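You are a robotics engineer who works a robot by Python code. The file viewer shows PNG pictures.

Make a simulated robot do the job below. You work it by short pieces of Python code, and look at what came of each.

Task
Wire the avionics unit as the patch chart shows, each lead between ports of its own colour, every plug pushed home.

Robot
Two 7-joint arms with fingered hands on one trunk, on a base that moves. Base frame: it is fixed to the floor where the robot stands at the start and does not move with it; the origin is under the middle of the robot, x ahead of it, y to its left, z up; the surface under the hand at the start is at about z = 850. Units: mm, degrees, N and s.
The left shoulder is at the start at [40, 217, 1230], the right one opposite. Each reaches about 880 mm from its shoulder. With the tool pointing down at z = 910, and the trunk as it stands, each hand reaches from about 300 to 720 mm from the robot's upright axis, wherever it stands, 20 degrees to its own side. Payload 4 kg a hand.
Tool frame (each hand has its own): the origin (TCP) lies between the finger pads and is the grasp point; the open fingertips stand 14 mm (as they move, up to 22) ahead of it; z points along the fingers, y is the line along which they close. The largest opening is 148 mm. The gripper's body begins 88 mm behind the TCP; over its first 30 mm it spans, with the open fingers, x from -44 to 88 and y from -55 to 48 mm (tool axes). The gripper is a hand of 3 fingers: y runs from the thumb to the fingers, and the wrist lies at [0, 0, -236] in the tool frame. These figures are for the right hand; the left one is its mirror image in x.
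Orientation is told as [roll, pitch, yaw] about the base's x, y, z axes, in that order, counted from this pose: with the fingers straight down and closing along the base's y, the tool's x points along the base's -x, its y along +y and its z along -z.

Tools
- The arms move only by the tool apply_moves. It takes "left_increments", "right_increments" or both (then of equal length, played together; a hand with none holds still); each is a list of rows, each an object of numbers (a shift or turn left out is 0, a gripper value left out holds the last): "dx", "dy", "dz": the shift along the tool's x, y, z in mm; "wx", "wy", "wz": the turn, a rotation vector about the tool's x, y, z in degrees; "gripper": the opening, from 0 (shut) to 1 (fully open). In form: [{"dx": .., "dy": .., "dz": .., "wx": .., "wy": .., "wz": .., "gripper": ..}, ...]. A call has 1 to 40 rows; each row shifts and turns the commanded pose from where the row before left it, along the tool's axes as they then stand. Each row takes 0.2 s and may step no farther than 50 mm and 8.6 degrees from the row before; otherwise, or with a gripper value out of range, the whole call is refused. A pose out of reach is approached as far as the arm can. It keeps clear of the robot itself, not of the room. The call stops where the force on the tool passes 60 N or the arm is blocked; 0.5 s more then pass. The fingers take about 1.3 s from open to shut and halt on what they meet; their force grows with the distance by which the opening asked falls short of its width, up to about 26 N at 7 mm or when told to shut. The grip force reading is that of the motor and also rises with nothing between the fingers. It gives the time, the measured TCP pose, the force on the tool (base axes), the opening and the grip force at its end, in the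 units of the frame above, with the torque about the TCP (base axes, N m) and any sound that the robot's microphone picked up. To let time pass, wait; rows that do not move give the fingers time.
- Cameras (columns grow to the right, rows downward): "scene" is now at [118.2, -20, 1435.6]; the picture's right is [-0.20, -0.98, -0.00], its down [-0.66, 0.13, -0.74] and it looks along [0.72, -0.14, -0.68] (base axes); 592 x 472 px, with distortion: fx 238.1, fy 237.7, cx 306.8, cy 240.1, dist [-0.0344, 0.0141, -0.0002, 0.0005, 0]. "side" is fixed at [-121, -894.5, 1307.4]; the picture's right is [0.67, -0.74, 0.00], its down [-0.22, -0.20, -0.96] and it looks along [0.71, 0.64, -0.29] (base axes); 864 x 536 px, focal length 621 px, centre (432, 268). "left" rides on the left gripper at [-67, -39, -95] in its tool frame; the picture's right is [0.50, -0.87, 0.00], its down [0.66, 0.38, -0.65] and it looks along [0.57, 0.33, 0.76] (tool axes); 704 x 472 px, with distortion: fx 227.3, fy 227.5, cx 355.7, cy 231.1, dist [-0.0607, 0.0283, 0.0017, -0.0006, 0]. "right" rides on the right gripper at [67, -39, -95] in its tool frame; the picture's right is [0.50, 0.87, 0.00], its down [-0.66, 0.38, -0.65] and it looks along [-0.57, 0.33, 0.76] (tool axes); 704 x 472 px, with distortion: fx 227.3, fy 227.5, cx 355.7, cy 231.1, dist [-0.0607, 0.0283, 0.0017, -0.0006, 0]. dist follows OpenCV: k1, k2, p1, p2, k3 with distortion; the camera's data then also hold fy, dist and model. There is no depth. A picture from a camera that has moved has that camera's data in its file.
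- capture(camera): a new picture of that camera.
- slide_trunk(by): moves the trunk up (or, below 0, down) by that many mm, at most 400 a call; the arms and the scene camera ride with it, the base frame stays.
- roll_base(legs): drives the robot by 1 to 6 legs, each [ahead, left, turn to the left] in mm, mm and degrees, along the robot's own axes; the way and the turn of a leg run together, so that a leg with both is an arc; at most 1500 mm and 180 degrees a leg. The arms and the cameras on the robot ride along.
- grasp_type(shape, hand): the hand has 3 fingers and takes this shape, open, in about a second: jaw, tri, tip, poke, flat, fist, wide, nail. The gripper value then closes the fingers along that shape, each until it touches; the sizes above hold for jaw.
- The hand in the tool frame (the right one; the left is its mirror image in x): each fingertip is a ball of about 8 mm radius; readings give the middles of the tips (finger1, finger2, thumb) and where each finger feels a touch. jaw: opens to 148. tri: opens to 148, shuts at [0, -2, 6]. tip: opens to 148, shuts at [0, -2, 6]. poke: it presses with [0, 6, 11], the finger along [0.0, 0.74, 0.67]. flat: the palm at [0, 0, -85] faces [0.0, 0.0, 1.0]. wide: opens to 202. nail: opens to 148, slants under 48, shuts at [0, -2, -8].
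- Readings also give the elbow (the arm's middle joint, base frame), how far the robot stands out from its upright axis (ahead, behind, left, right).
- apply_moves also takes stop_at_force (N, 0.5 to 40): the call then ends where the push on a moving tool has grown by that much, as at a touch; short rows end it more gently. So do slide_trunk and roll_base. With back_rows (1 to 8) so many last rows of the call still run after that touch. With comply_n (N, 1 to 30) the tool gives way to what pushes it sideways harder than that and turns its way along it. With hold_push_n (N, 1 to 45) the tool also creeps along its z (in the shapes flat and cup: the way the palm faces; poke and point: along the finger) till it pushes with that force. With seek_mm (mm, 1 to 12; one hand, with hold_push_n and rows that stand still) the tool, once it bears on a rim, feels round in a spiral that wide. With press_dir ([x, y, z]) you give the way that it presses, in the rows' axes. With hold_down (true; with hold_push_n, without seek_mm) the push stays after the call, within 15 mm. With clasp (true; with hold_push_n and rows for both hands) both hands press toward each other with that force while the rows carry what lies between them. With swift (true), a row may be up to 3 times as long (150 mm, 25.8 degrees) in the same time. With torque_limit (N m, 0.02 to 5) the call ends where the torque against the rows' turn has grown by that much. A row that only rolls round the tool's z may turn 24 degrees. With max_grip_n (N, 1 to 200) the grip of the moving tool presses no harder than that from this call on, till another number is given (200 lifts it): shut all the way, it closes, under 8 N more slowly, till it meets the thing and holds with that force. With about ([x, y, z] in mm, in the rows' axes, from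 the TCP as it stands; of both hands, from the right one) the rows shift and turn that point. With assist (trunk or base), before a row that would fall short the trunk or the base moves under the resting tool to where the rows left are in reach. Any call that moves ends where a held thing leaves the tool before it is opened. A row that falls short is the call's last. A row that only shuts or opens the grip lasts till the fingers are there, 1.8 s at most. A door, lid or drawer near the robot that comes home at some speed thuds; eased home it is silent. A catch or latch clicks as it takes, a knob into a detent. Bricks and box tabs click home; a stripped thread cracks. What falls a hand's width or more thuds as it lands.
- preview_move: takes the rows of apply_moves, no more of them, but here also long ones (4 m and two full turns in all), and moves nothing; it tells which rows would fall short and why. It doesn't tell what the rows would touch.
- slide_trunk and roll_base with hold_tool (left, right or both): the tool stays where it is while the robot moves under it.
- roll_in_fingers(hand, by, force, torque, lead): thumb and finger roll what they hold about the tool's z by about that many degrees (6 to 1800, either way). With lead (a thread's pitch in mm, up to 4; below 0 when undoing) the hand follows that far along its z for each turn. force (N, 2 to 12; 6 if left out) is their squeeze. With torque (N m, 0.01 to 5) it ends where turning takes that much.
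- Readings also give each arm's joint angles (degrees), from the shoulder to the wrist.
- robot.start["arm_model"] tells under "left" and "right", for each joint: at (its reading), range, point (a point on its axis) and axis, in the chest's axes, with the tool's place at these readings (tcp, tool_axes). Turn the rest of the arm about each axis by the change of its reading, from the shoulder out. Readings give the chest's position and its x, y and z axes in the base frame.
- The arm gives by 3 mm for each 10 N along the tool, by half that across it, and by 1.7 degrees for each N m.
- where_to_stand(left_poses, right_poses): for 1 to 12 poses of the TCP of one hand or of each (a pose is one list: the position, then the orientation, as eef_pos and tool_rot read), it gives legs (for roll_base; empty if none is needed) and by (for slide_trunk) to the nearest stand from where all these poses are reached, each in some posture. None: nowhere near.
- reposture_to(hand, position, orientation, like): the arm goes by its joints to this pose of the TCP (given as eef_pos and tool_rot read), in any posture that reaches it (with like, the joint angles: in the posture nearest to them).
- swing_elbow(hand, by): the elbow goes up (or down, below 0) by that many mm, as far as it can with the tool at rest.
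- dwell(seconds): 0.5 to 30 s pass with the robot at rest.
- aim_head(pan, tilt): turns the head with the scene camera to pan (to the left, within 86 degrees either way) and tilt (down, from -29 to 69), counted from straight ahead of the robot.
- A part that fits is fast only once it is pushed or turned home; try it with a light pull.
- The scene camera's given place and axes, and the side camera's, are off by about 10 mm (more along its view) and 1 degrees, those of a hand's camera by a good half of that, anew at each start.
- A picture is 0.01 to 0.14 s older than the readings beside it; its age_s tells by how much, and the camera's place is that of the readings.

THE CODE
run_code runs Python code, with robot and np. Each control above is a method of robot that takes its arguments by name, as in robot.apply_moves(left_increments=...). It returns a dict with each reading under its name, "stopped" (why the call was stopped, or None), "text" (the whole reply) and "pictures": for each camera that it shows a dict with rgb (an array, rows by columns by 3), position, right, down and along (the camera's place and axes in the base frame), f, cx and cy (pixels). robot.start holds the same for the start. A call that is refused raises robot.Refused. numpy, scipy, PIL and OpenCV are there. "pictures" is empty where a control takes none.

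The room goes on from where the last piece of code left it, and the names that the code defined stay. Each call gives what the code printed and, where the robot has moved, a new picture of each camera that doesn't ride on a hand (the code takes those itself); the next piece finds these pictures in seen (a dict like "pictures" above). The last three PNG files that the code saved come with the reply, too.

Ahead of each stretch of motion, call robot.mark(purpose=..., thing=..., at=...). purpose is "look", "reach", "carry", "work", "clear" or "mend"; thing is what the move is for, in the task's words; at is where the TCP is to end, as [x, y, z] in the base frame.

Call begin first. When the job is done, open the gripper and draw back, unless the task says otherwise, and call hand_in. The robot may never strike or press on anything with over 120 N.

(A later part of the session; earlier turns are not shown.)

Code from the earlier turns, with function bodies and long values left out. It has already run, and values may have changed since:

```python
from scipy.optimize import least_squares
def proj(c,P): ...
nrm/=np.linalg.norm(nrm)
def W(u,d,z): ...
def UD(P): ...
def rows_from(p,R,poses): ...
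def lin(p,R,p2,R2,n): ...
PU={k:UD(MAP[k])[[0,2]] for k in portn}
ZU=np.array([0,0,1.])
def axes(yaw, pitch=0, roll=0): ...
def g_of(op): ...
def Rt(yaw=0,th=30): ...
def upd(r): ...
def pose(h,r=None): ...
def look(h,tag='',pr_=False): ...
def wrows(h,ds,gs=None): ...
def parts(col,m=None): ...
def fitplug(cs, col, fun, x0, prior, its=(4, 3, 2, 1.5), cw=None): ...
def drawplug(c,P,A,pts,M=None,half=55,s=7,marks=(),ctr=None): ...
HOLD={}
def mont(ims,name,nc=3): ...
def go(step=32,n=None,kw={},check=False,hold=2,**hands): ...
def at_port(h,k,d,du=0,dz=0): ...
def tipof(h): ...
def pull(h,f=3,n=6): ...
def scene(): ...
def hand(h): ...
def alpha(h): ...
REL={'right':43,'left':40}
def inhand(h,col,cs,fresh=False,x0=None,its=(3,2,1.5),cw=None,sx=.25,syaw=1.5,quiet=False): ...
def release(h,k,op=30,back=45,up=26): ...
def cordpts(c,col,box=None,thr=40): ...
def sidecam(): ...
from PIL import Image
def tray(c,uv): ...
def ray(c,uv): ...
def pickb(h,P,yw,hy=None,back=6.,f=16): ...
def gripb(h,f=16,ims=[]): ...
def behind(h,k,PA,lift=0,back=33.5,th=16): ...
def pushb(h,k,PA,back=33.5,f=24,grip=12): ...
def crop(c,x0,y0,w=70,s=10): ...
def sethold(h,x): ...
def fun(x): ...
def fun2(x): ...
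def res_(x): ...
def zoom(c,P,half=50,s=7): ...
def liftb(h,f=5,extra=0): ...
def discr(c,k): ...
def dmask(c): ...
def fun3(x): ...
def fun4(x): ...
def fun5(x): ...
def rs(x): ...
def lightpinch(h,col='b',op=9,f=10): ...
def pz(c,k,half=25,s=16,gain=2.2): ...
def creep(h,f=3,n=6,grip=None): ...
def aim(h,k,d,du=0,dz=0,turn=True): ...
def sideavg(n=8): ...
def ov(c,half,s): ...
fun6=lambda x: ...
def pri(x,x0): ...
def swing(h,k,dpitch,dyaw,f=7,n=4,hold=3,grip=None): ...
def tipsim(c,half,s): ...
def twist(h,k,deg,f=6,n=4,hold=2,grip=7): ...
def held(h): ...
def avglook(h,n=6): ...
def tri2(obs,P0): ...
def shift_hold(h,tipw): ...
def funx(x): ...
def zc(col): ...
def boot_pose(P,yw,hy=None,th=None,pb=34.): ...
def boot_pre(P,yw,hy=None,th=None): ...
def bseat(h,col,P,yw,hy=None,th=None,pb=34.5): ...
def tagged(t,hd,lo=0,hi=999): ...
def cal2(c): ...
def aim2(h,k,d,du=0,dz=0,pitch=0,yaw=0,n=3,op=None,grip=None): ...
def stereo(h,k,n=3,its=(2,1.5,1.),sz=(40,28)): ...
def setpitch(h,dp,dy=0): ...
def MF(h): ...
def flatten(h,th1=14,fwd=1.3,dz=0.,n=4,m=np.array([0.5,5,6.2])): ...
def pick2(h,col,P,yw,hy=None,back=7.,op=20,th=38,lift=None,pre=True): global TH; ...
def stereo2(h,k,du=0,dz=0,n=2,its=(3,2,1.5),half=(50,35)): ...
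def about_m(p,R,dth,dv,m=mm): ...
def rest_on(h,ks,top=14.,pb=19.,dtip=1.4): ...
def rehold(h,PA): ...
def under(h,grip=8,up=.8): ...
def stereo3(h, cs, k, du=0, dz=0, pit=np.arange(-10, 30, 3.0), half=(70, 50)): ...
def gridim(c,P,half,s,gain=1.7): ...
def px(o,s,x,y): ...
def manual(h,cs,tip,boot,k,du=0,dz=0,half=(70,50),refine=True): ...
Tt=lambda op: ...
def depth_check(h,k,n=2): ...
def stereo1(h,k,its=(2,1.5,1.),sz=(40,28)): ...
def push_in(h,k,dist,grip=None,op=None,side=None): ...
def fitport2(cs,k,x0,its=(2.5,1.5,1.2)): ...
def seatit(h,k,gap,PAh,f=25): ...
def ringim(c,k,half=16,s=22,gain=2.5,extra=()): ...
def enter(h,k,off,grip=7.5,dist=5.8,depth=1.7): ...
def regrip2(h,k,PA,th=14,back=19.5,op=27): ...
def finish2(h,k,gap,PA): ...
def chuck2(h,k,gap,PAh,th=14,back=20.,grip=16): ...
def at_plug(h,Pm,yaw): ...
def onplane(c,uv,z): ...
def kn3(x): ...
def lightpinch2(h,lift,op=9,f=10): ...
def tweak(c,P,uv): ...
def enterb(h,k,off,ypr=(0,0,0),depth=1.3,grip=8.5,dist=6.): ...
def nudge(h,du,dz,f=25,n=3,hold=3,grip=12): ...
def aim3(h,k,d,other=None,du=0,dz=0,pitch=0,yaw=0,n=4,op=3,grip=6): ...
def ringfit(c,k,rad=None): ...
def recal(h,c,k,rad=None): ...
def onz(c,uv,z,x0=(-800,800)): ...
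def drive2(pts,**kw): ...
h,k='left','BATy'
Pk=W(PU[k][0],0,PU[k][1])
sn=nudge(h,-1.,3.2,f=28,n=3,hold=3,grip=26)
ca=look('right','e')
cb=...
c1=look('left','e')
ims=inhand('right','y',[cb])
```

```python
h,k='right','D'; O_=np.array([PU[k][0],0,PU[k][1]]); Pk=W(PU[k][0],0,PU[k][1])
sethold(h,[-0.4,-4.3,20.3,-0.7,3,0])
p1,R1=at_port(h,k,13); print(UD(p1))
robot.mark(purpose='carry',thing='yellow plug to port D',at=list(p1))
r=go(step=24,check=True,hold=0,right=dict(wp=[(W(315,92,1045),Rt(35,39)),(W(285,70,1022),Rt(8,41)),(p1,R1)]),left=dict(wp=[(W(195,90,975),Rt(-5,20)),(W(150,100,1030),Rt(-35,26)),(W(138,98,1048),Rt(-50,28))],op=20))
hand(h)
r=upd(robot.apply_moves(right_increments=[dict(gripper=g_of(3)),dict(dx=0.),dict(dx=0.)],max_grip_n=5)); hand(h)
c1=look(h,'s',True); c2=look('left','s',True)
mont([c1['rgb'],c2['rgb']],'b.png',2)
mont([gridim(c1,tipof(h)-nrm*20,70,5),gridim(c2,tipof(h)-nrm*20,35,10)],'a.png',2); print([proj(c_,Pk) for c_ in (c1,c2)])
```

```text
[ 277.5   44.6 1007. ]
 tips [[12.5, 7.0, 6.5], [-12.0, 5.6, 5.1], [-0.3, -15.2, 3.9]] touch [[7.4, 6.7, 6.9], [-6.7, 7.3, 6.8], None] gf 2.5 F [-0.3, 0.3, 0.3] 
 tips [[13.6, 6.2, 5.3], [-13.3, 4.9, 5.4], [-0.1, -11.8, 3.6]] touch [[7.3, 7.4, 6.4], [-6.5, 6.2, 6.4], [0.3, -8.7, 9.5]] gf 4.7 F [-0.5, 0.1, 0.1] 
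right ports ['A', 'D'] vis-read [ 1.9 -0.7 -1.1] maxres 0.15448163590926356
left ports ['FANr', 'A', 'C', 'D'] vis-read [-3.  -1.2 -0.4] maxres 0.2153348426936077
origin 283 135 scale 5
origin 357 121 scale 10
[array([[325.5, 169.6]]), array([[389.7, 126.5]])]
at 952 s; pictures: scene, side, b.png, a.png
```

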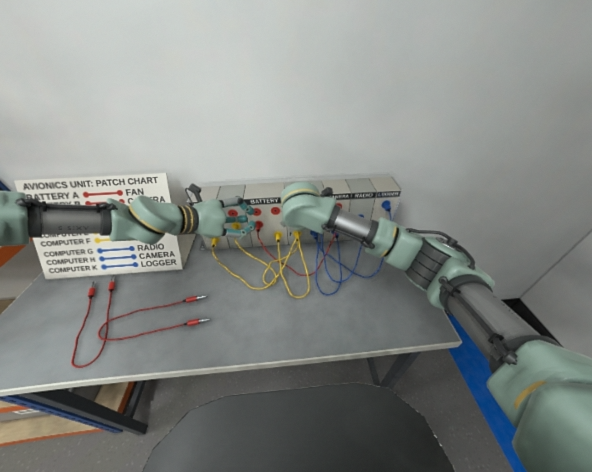

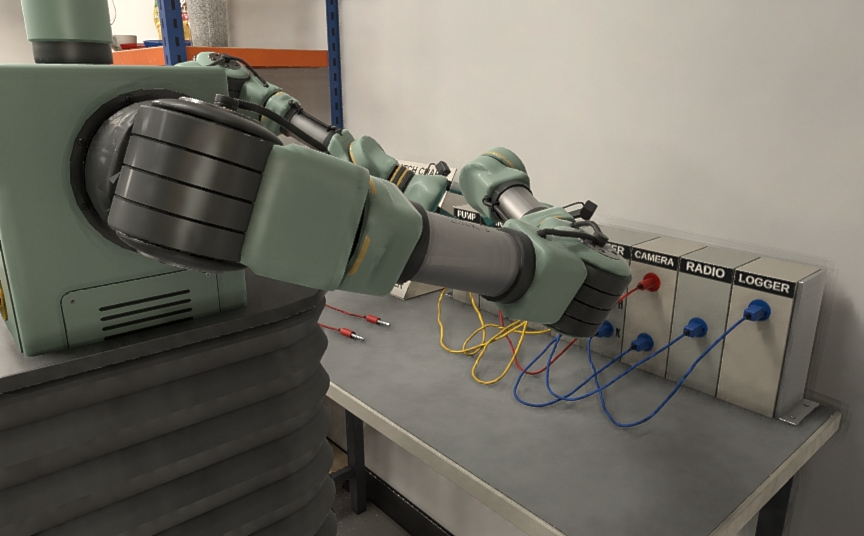

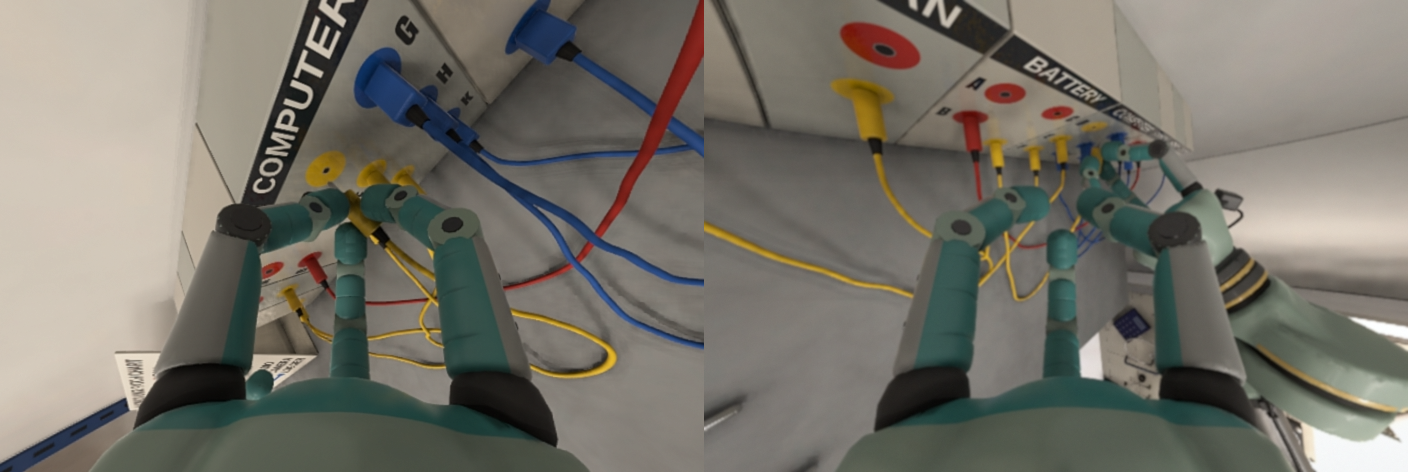

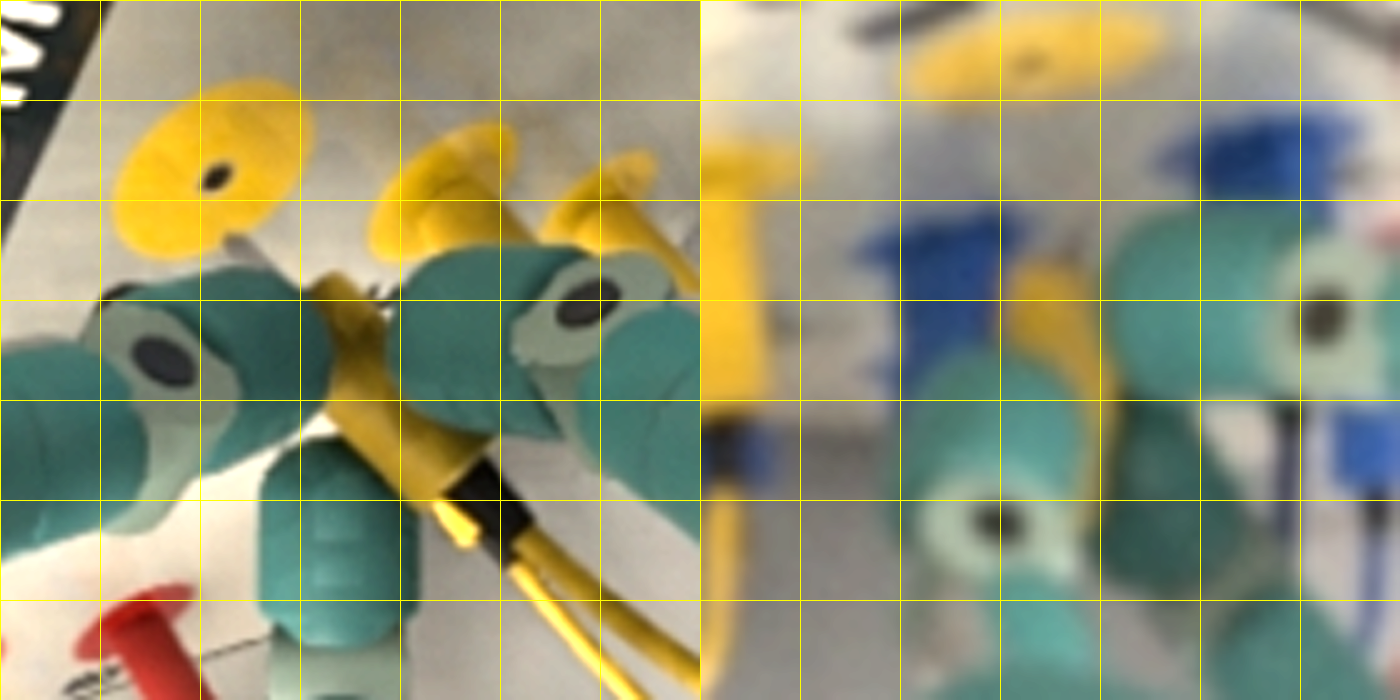

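```python
sethold(h,[-0.1,-6.,18.,-1.5,15,0])
inhand(h,'y',[c1]); alpha(h)
inhand(h,'y',[c1,c2],x0=HOLD[h]['x'],its=(2,1.5,1.),sx=1.5,syaw=3); alpha(h); print(UD(tipof(h))-O_)
p,R=pose(h); P=p+R@HOLD[h]['P']; A=R@HOLD[h]['A']
mont([drawplug(c_,P,A,parts('y'),half=hf,s=350//hf) for c_,hf in zip((c1,c2),(50,35))],'a.png',2)
```

```text
right in tool [-0.2 -6.7 17.  -1.1 16.9 -0. ] n [65] | tip udz [ 277.7   15.  1003.9] ypr [-0.1 13.5 -0.3]
 tips from plug front (along, side, up) [-16.7  -0.7   2.5] thumb [-3.5 -0.3 13.9] gap 26.9
right in tool [ 0.1 -7.5 17.  -3.5 20.7 -0. ] n [63, 11] | tip udz [ 278.5   14.7 1005.4] ypr [-2.4 17.3 -0.5]
 tips from plug front (along, side, up) [-17.2  -1.1   3.2] thumb [-3.3 -0.3 13.7] gap 26.9
[ 1.6 14.7  8.4]
at 952 s; pictures: a.png
```

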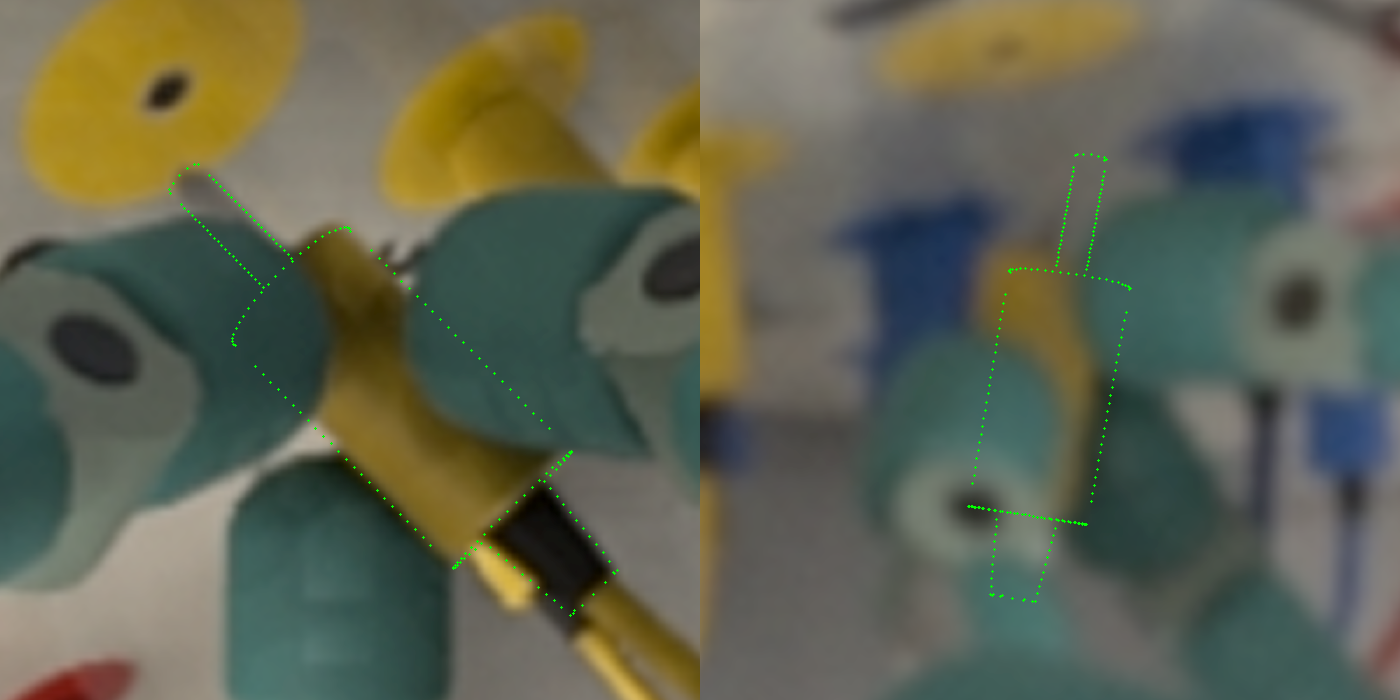

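```python
sethold(h,[-1.6,-6.4,19.6,-0.3,15,0])
inhand(h,'y',[c1,c2],x0=HOLD[h]['x'],its=(2,1.5,1.),sx=3,syaw=3); alpha(h); print(UD(tipof(h))-O_)
p,R=pose(h); P=p+R@HOLD[h]['P']; A=R@HOLD[h]['A']
mont([drawplug(c_,P,A,parts('y'),half=hf,s=350//hf) for c_,hf in zip((c1,c2),(50,35))],'a.png',2)
```

```text
right in tool [-1.4 -6.4 19.3  0.2 14.8 -0. ] n [65, 23] | tip udz [ 276.2   13.3 1001.7] ypr [ 1.3 11.4 -0.2]
 tips from plug front (along, side, up) [-18.   -1.5   3.9] thumb [-5.2 -1.2 15.8] gap 26.9
[-0.7 13.3  4.8]
at 952 s; pictures: a.png
```

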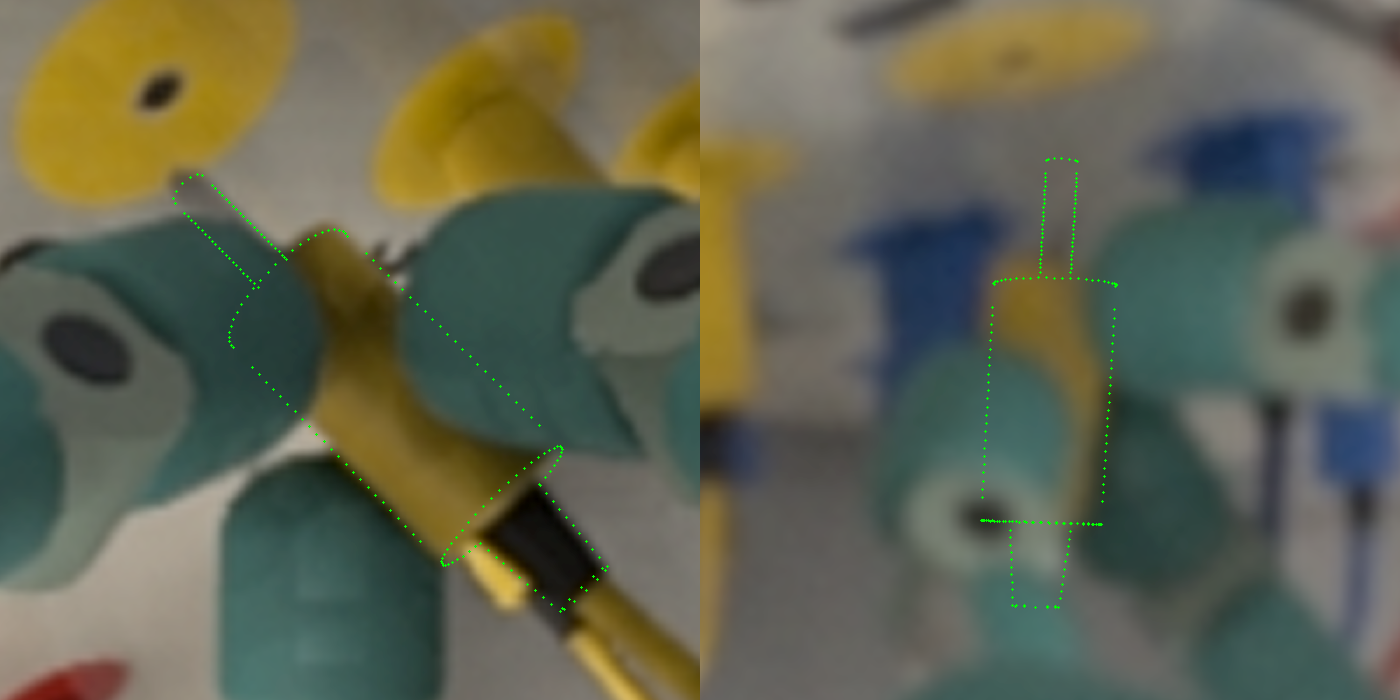

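```python
shift_hold(h,tipof(h)+nrm*1.2)
aim2(h,k,6,pitch=5,op=None,grip=6.5)
c1=look(h,'s',True); c2=look('left','s',True)
mont([gridim(c1,tipof(h)-nrm*18,50,7),gridim(c2,tipof(h)-nrm*14,25,14)],'a.png',2); print([proj(c_,Pk) for c_ in (c1,c2)])
```

```text
STOPPED: stopped in row 3 (right hand): the held thing left the tool; the commanded pose is now the measured one
 tips [[7.8, 4.0, 5.7], [-7.6, 3.7, 6.3], [0.4, -9.7, 5.8]] touch None gf 5.7 F [-0.4, -0.7, 0.2] 
right ports ['D'] vis-read [ 2.9 -0.8 -0.2] maxres 0.07845275761499693
left ports ['FANr', 'A', 'C', 'D'] vis-read [-3.  -1.3 -0.7] maxres 0.30264579544447656
origin 295 152 scale 7
origin 369 121 scale 14
[array([[325.5, 169.7]]), array([[390. , 126.4]])]
at 953 s; pictures: scene, side, a.png
```

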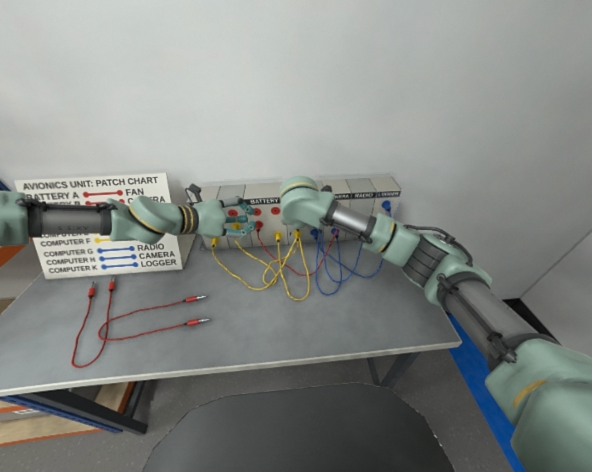

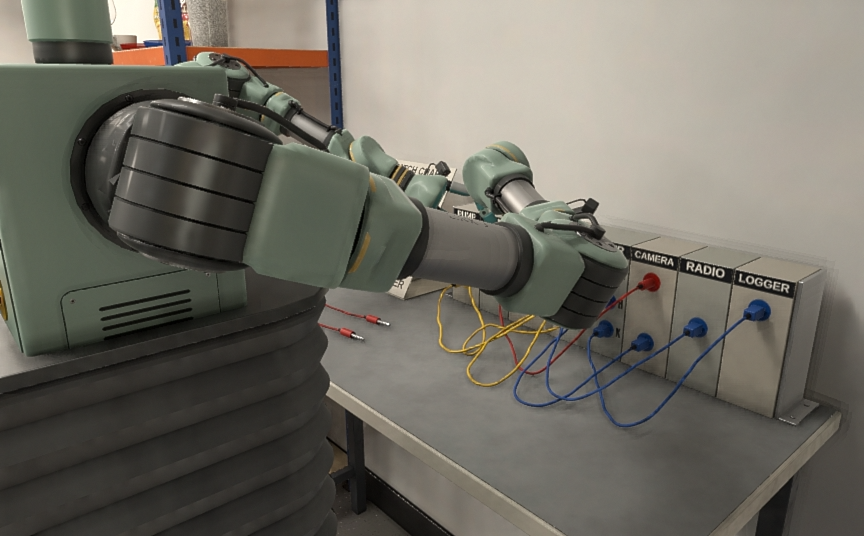

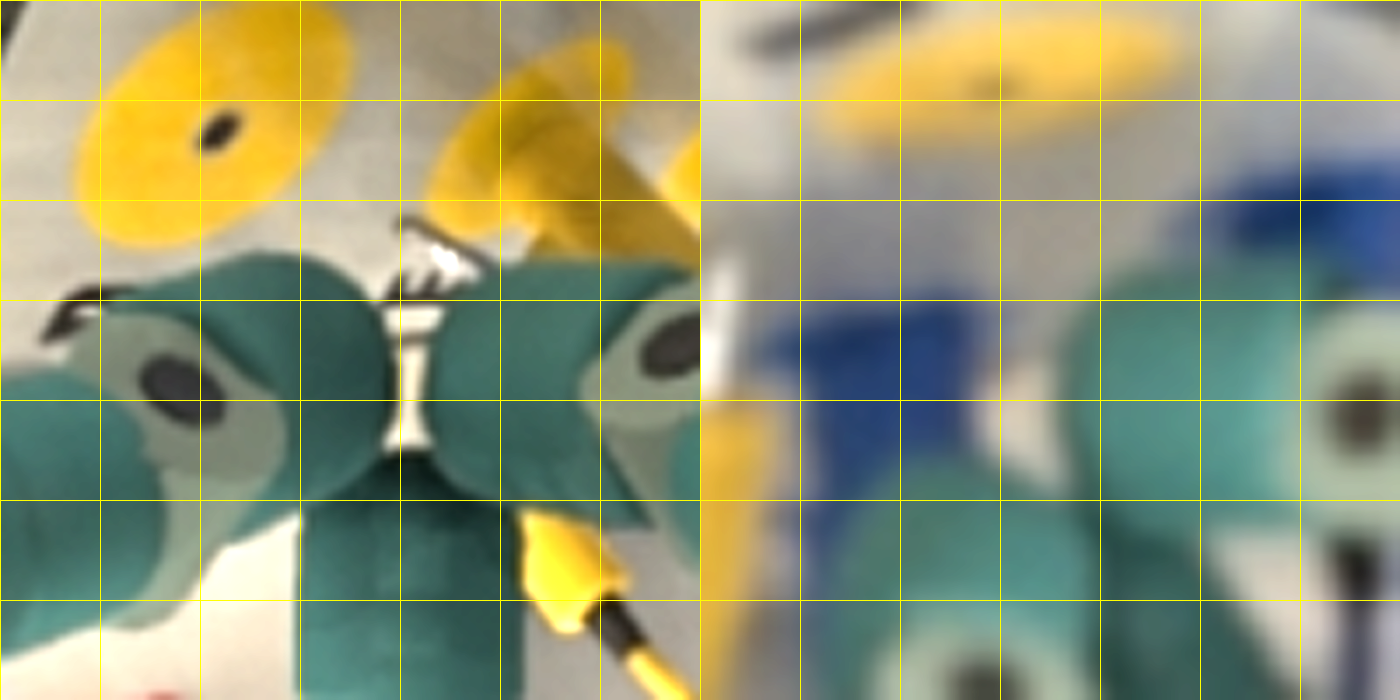

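```python
HOLD.pop('right',None)
c1=avglook('right',3); c2=avglook('left',3); sd=sidecam()
Image.fromarray(c1['rgb']).resize((1408,944),Image.BICUBIC).save('a.png'); Image.fromarray(c2['rgb']).resize((1408,944),Image.BICUBIC).save('b.png')
Pe=W(277,30,955)
mont([gridim(c1,Pe,70,5),gridim(c2,Pe,50,7)],'c.png',2)
```

```text
origin 318 128 scale 5
origin 314 110 scale 7
at 953 s; pictures: a.png, b.png, c.png
```

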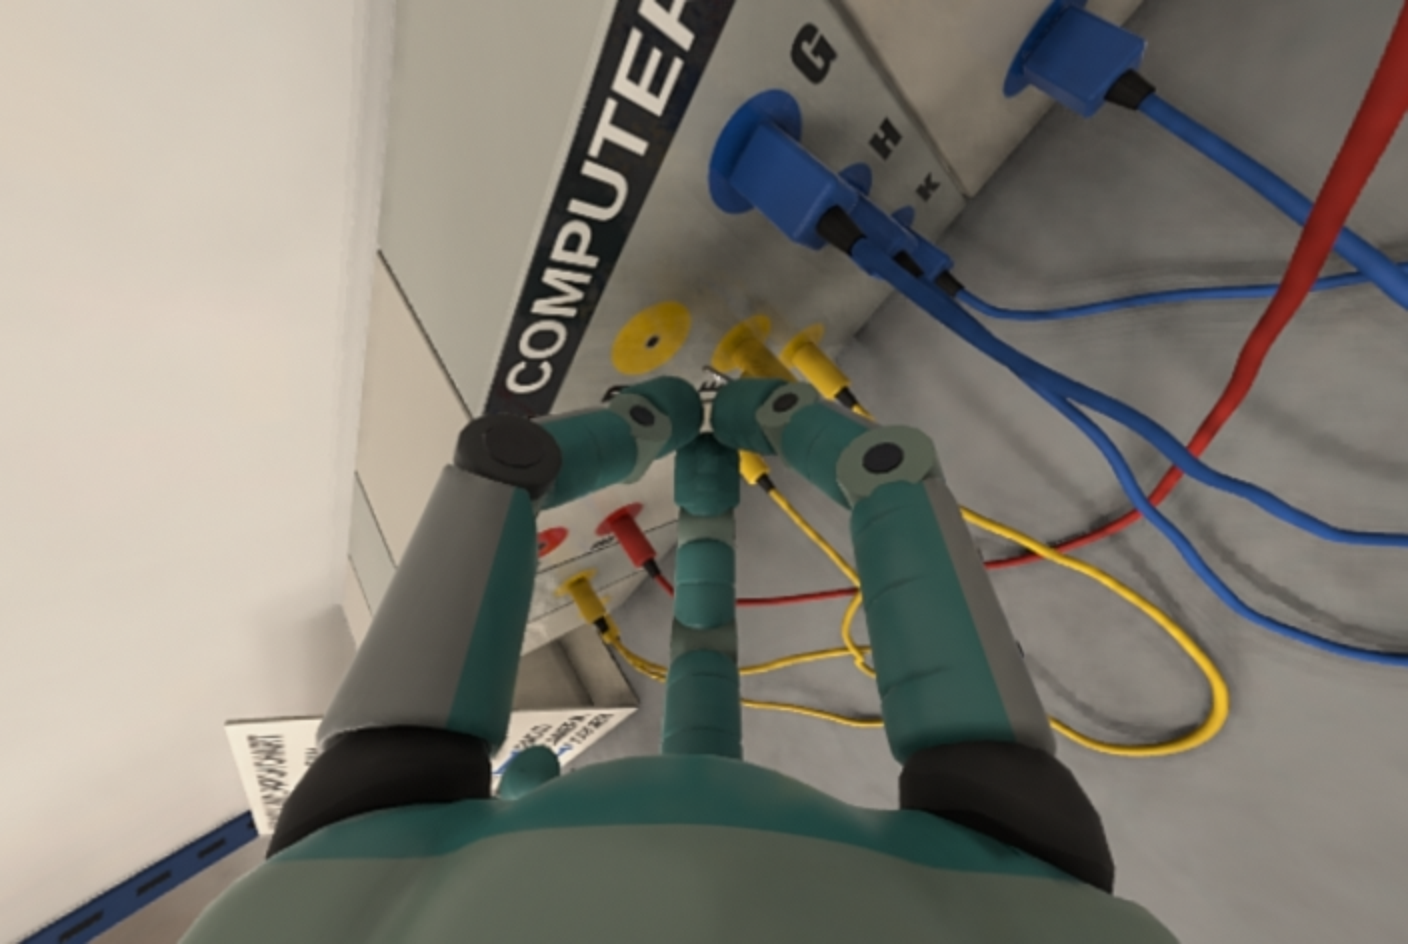

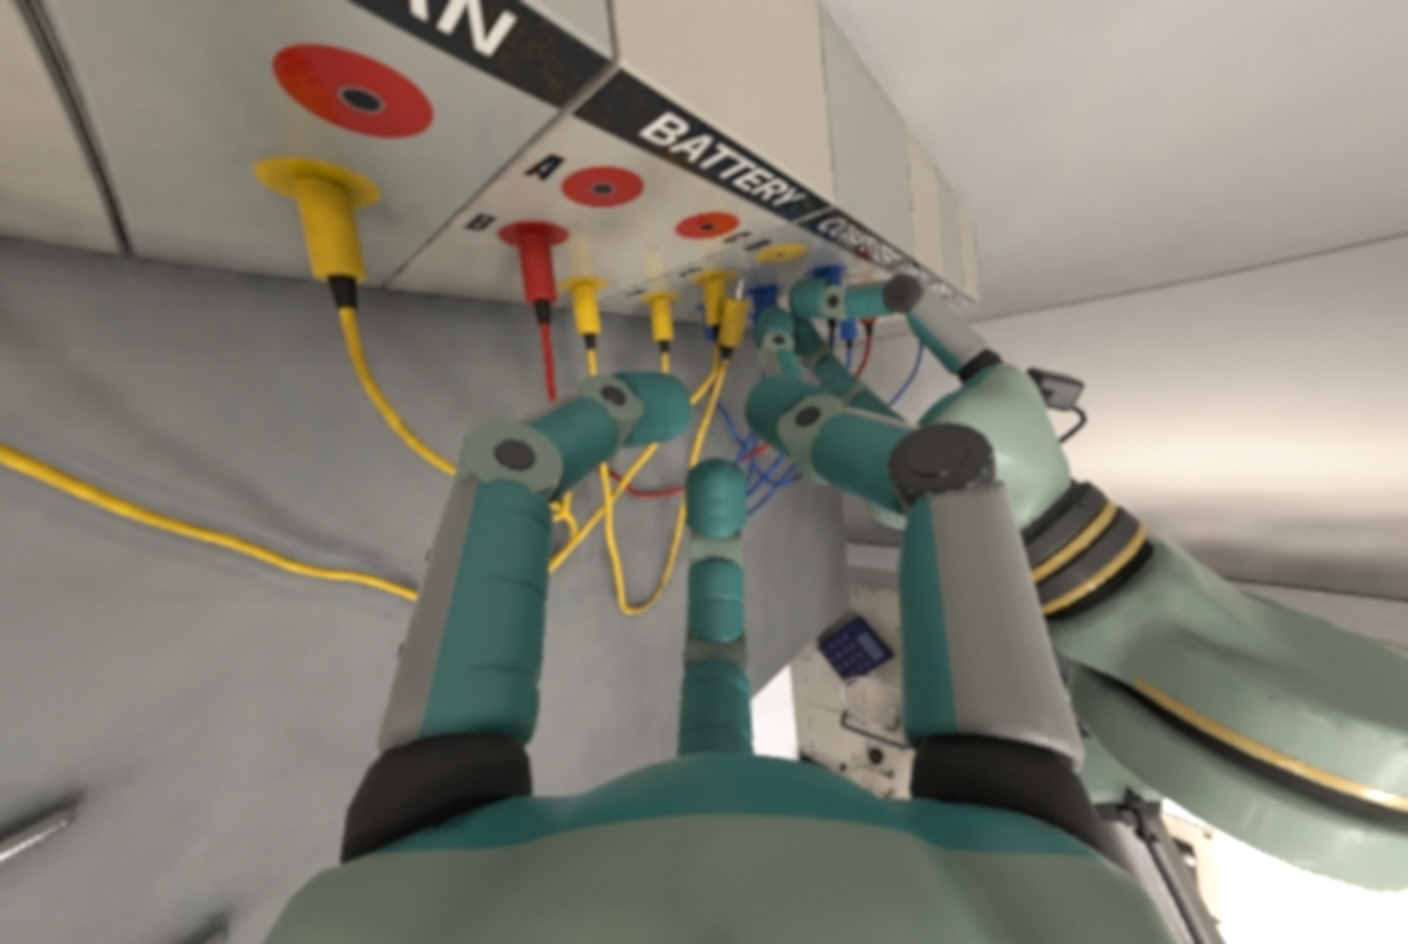

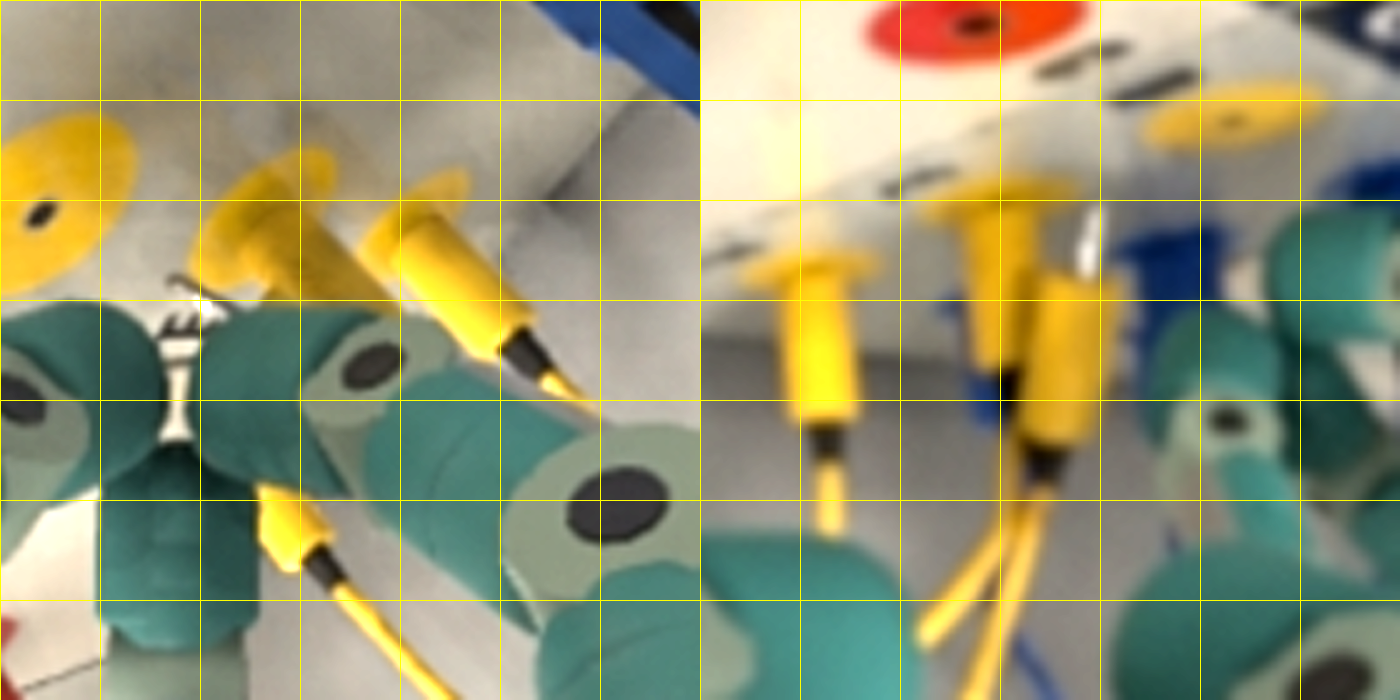

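```python
tip1=px((318,128),5,180,287); tip2=px((314,110),7,397,208); boot2=px((314,110),7,343,485); base1=px((318,128),5,232,319)
q,e=tri2([(c1,tip1),(c2,tip2)],W(277,10,970)); print(UD(q),e)
def res_(x):
    A=axes(x[3],x[4]); t=x[:3]; l=np.array(base1)-tip1; l/=np.linalg.norm(l); v=proj(c1,t-A[:,0]*10)[0]-proj(c1,t)[0]
    return np.r_[proj(c1,t)[0]-tip1,proj(c2,t)[0]-tip2,proj(c2,t-A[:,0]*50)[0]-boot2,(v[0]*l[1]-v[1]*l[0])]
f=least_squares(res_,np.r_[q,0,20]); print(UD(f.x[:3]),f.x[3:],f.fun)
x0=f.x.copy()
fun=lambda x:(x[:3]-axes(x[3],x[4])[:,0]*13.5,axes(x[3],x[4]),parts('y'))
xx,M,ff=fitplug([c1,c2],'y',fun,x0,lambda x:np.r_[(x[:3]-x0[:3])/1.5,(x[3:]-x0[3:])/5],(1.5,1.)); print(UD(xx[:3]),xx[3:],[len(m['idx']) for m in M])
P,A,_=fun(xx); print('front',UD(P),'rear',UD(P-A[:,0]*26.8),'boot',UD(P-A[:,0]*36.5))
mont([drawplug(c_,P,A,parts('y'),half=hf,s=350//hf) for c_,hf in zip((c1,c2),(50,35))],'a.png',2)
```

```text
[271.2   8.7 971.7] [-0.  -0.  -0.   0.1]
[271.2   8.6 971.8] [ 7.6 27.2] [-0.1 -0.2 -0.  -0.  -0.1  0.4  0.3]
[271.    8.5 972.3] [10.4 28.8] [26, 124]
front [273.1  20.2 965.8] rear [277.3  43.2 952.9] boot [278.9  51.6 948.2]
at 953 s; pictures: a.png
```

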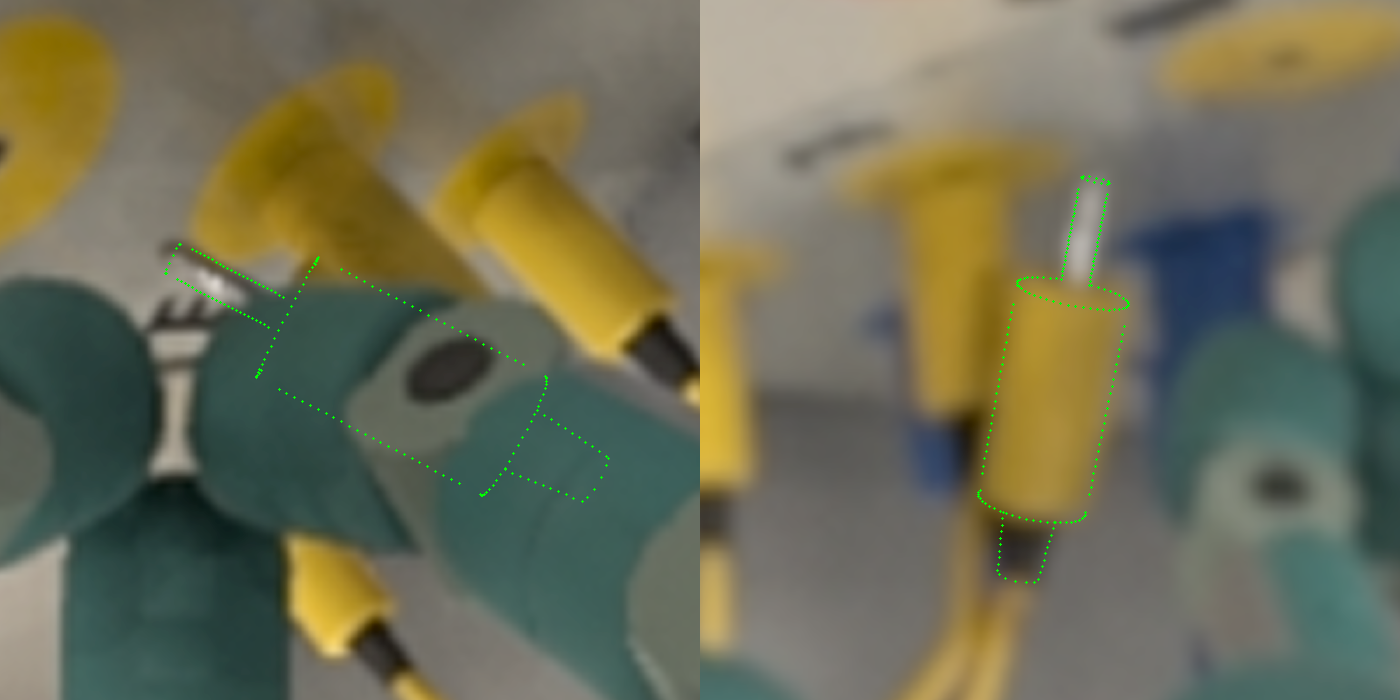

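```python
PAf=(P.copy(),A.copy())
def pinch_pose(PA,yaw,th,along=19.,side=-1.3,up=0.):
    R=Rt(yaw,th); return PA[0]+PA[1]@np.array([-along,side,up])-R@np.array([.15,5.5,5.8]),R
pg,Rg=pinch_pose(PAf,8,7); p1=pg+ZU*17-nrm*4; print(UD(pg),UD(pose('right')[0]))
robot.mark(purpose='mend',thing='yellow plug that slipped onto the plug in E',at=list(pg))
p0,R0=pose('right')
r=go(step=20,check=True,kw=dict(max_grip_n=2.5),right=dict(wp=[(p0-nrm*8,Rt(3,30)),(p1+ZU*8-nrm*3,Rt(7,13)),(p1,Rg)],op=34))
c1=look('right','m',True); c2=look('left','m',True); hand('right')
x0=xx.copy()
xx,M,ff=fitplug([c1,c2],'y',fun,x0,lambda x:np.r_[(x[:3]-x0[:3])/2,(x[3:]-x0[3:])/5],(2.5,1.5,1.)); print(UD(xx[:3]),xx[3:],[len(m['idx']) for m in M])
P,A,_=fun(xx)
mont([drawplug(c_,P,A,parts('y'),half=hf,s=350//hf) for c_,hf in zip((c1,c2),(70,35))],'a.png',2)
```

```text
[277.9  41.3 962.8] [ 276.7   43.4 1007.4]
right ports ['FANr', 'A', 'D'] vis-read [ 1.1  0.  -2.3] maxres 0.1548150783499409
left ports ['FANr', 'A', 'C', 'D'] vis-read [-2.8 -1.3 -0.7] maxres 0.2340104788599291
 tips [[20.6, 12.2, 5.7], [-20.8, 13.0, 6.5], [-0.1, -25.0, 6.5]] touch None gf 0.1 F [-0.6, 0.2, 0.1] 
[271.    7.2 972.4] [ 8.8 25.8] [135, 75]
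at 957 s; pictures: scene, side, a.png
```

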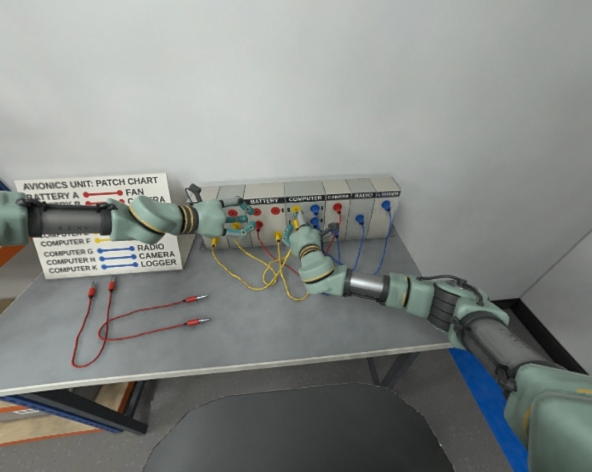

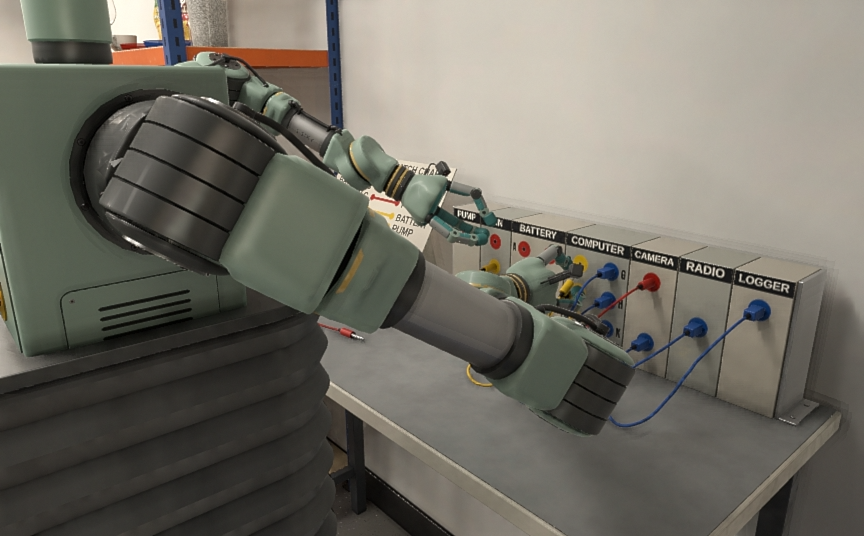

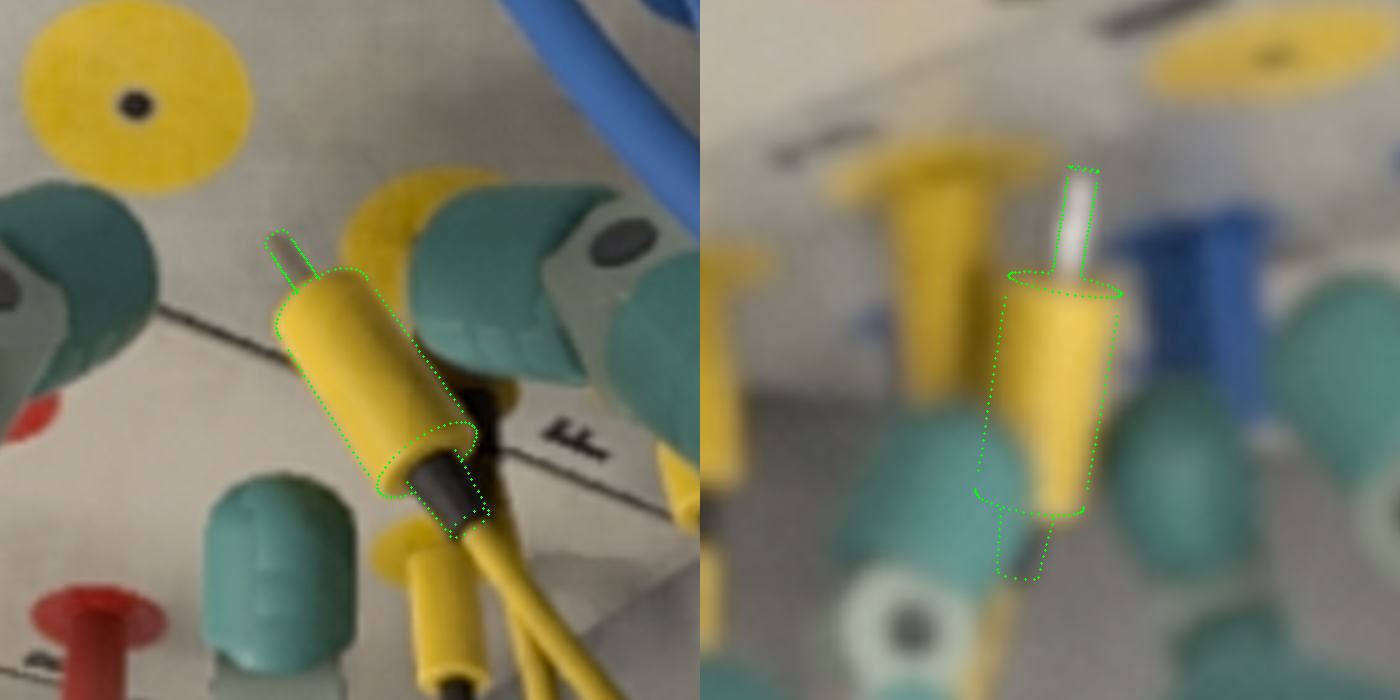

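```python
PAf=(P-A[:,0]*.4,A.copy()); pg,Rg=pinch_pose(PAf,8.5,8,along=19.,side=-1.2,up=0.3); p0,R0=pose('right')
ps=lin(p0,R0,pg,Rg,4)+[(pg,Rg)]*2; ps[1]=ps[1]+(g_of(26),)
r=upd(robot.apply_moves(right_increments=rows_from(p0,R0,ps))); hand('right')
c1=look('right','m',True); c2=look('left','m')
x0=xx.copy()
xx,M,ff=fitplug([c1,c2],'y',fun,x0,lambda x:np.r_[(x[:3]-x0[:3])/1.5,(x[3:]-x0[3:])/4],(2.,1.5,1.)); print(UD(xx[:3]),xx[3:],[len(m['idx']) for m in M])
P,A,_=fun(xx); p,R=pose('right'); print('closed tips from plug front',A.T@(p+R@[.15,5.5,5.8]-P))
mont([drawplug(c_,P,A,parts('y'),half=hf,s=350//hf) for c_,hf in zip((c1,c2),(70,35))],'a.png',2)
```

```text
tips [[17.7, 10.2, 6.3], [-18.5, 9.8, 6.5], [-0.5, -21.7, 5.8]] touch None gf 0.1 F [0.1, -0.5, 0.3] 
right ports ['D'] vis-read [ 0.6 -1.  -1.9] maxres 0.056256343378151996
[271.    7.1 972.1] [ 9.2 24.6] [125, 84]
closed tips from plug front [-17.7   0.7  -0.1]
at 958 s; pictures: scene, side, a.png
```

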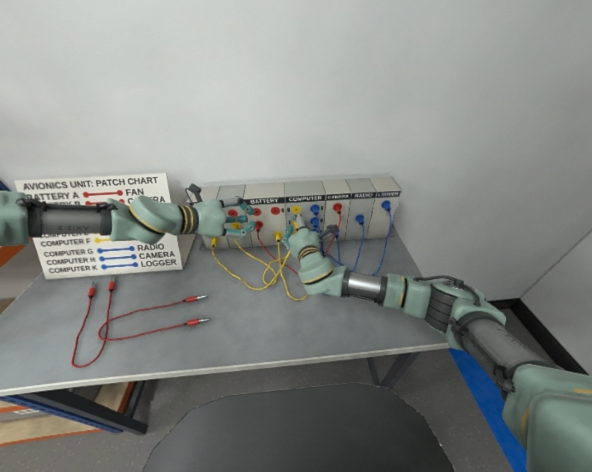

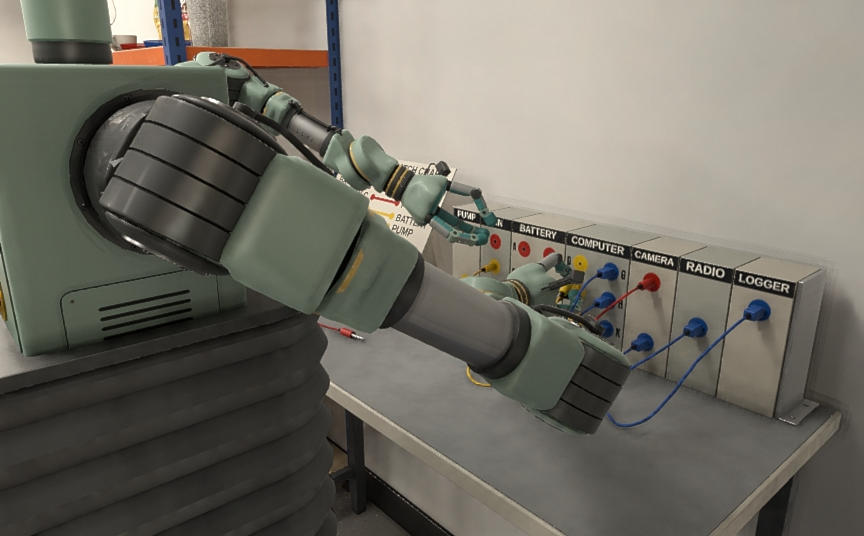

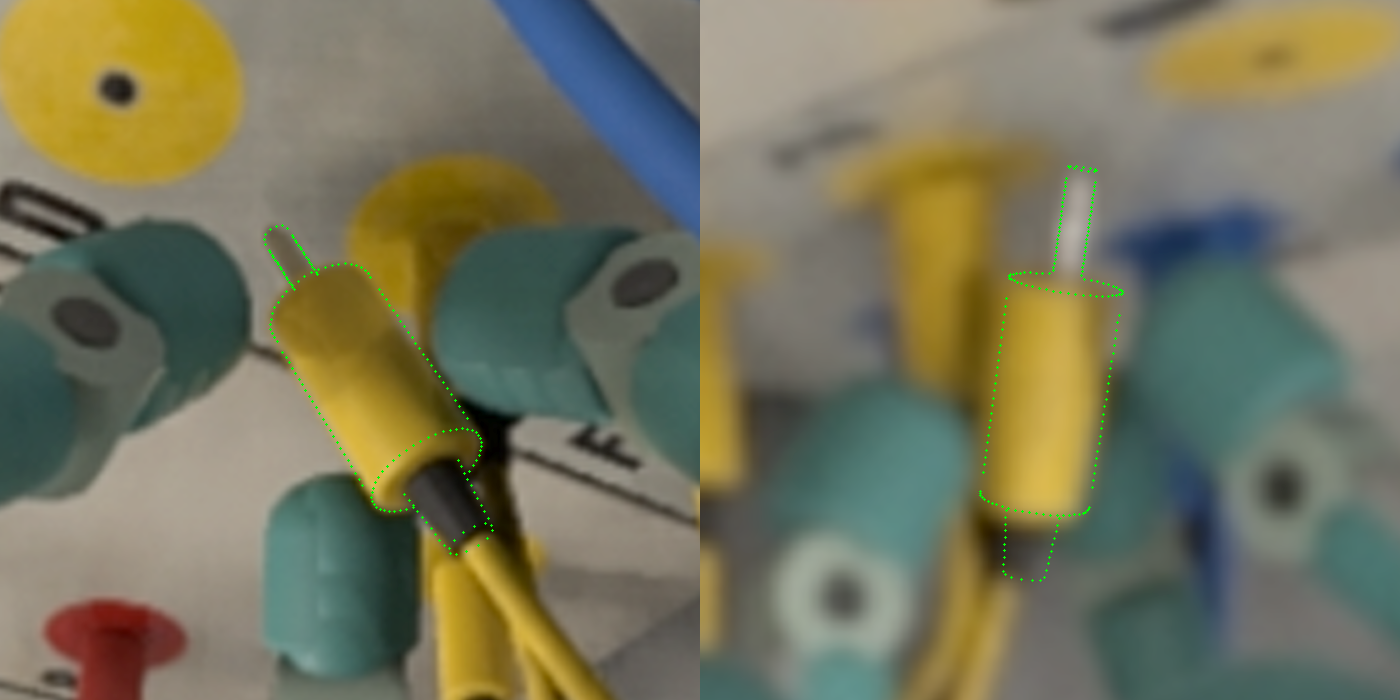

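```python
h='right'
dv=A@np.array([-1.3,-1.2,0.])
r=upd(robot.apply_moves(right_increments=wrows(h,[dv,0*ZU,0*ZU,0*ZU,0*ZU],[None,None,g_of(9),None,None]),max_grip_n=2.8)); hand(h)
if held(h):
    r=upd(robot.apply_moves(right_increments=wrows(h,[ZU*2,ZU*4,ZU*5,ZU*4,0*ZU,0*ZU]))); hand(h)
c1=look('right','m',True); c2=look('left','m')
p,R=pose(h); REL[h]=33; HOLD[h]=dict(col='y'); sethold(h,[-1,-3,22.5,0,0,0])
inhand(h,'y',[c1]); alpha(h)
inhand(h,'y',[c1,c2],x0=HOLD[h]['x'],its=(2.5,1.5,1.),sx=3,syaw=3); alpha(h); P=p+R@HOLD[h]['P']; A=R@HOLD[h]['A']
mont([drawplug(c_,P,A,parts('y'),half=hf,s=350//hf) for c_,hf in zip((c1,c2),(70,35))],'a.png',2)
```

```text
tips [[13.3, 7.1, 6.2], [-13.0, 6.9, 5.4], [0.1, -10.7, 5.1]] touch [[6.7, 6.4, 4.7], [-6.4, 6.0, 4.6], [0.6, -4.8, 7.9]] gf 2.4 F [0.1, -0.2, 0.6] 
 tips [[13.6, 7.4, 5.1], [-13.6, 6.5, 5.9], [0.1, -10.7, 5.1]] touch [[6.9, 5.9, 5.1], [-6.7, 5.9, 5.0], [0.7, -5.2, 8.2]] gf 3.3 F [-0.6, 0.4, -0.4] 
right ports ['D'] vis-read [ 1.7 -2.  -1.9] maxres 0.09313341662522134
right in tool [-0.5 -4.1 22.1 -0.2 -5.2  0. ] n [94] | tip udz [271.3   7.3 985. ] ypr [ 8.3 20.   0.1]
 tips from plug front (along, side, up) [-19.8  -0.6  -2. ] thumb [-11.9  -0.6  13.8] gap 27.2
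right in tool [-0.8 -4.  22.6 -0.4 -4.9  0. ] n [89, 37] | tip udz [271.    6.9 985. ] ypr [ 8.1 20.3  0.2]
 tips from plug front (along, side, up) [-20.2  -0.9  -1.6] thumb [-12.3  -0.9  14.2] gap 27.2
at 962 s; pictures: scene, side, a.png
```

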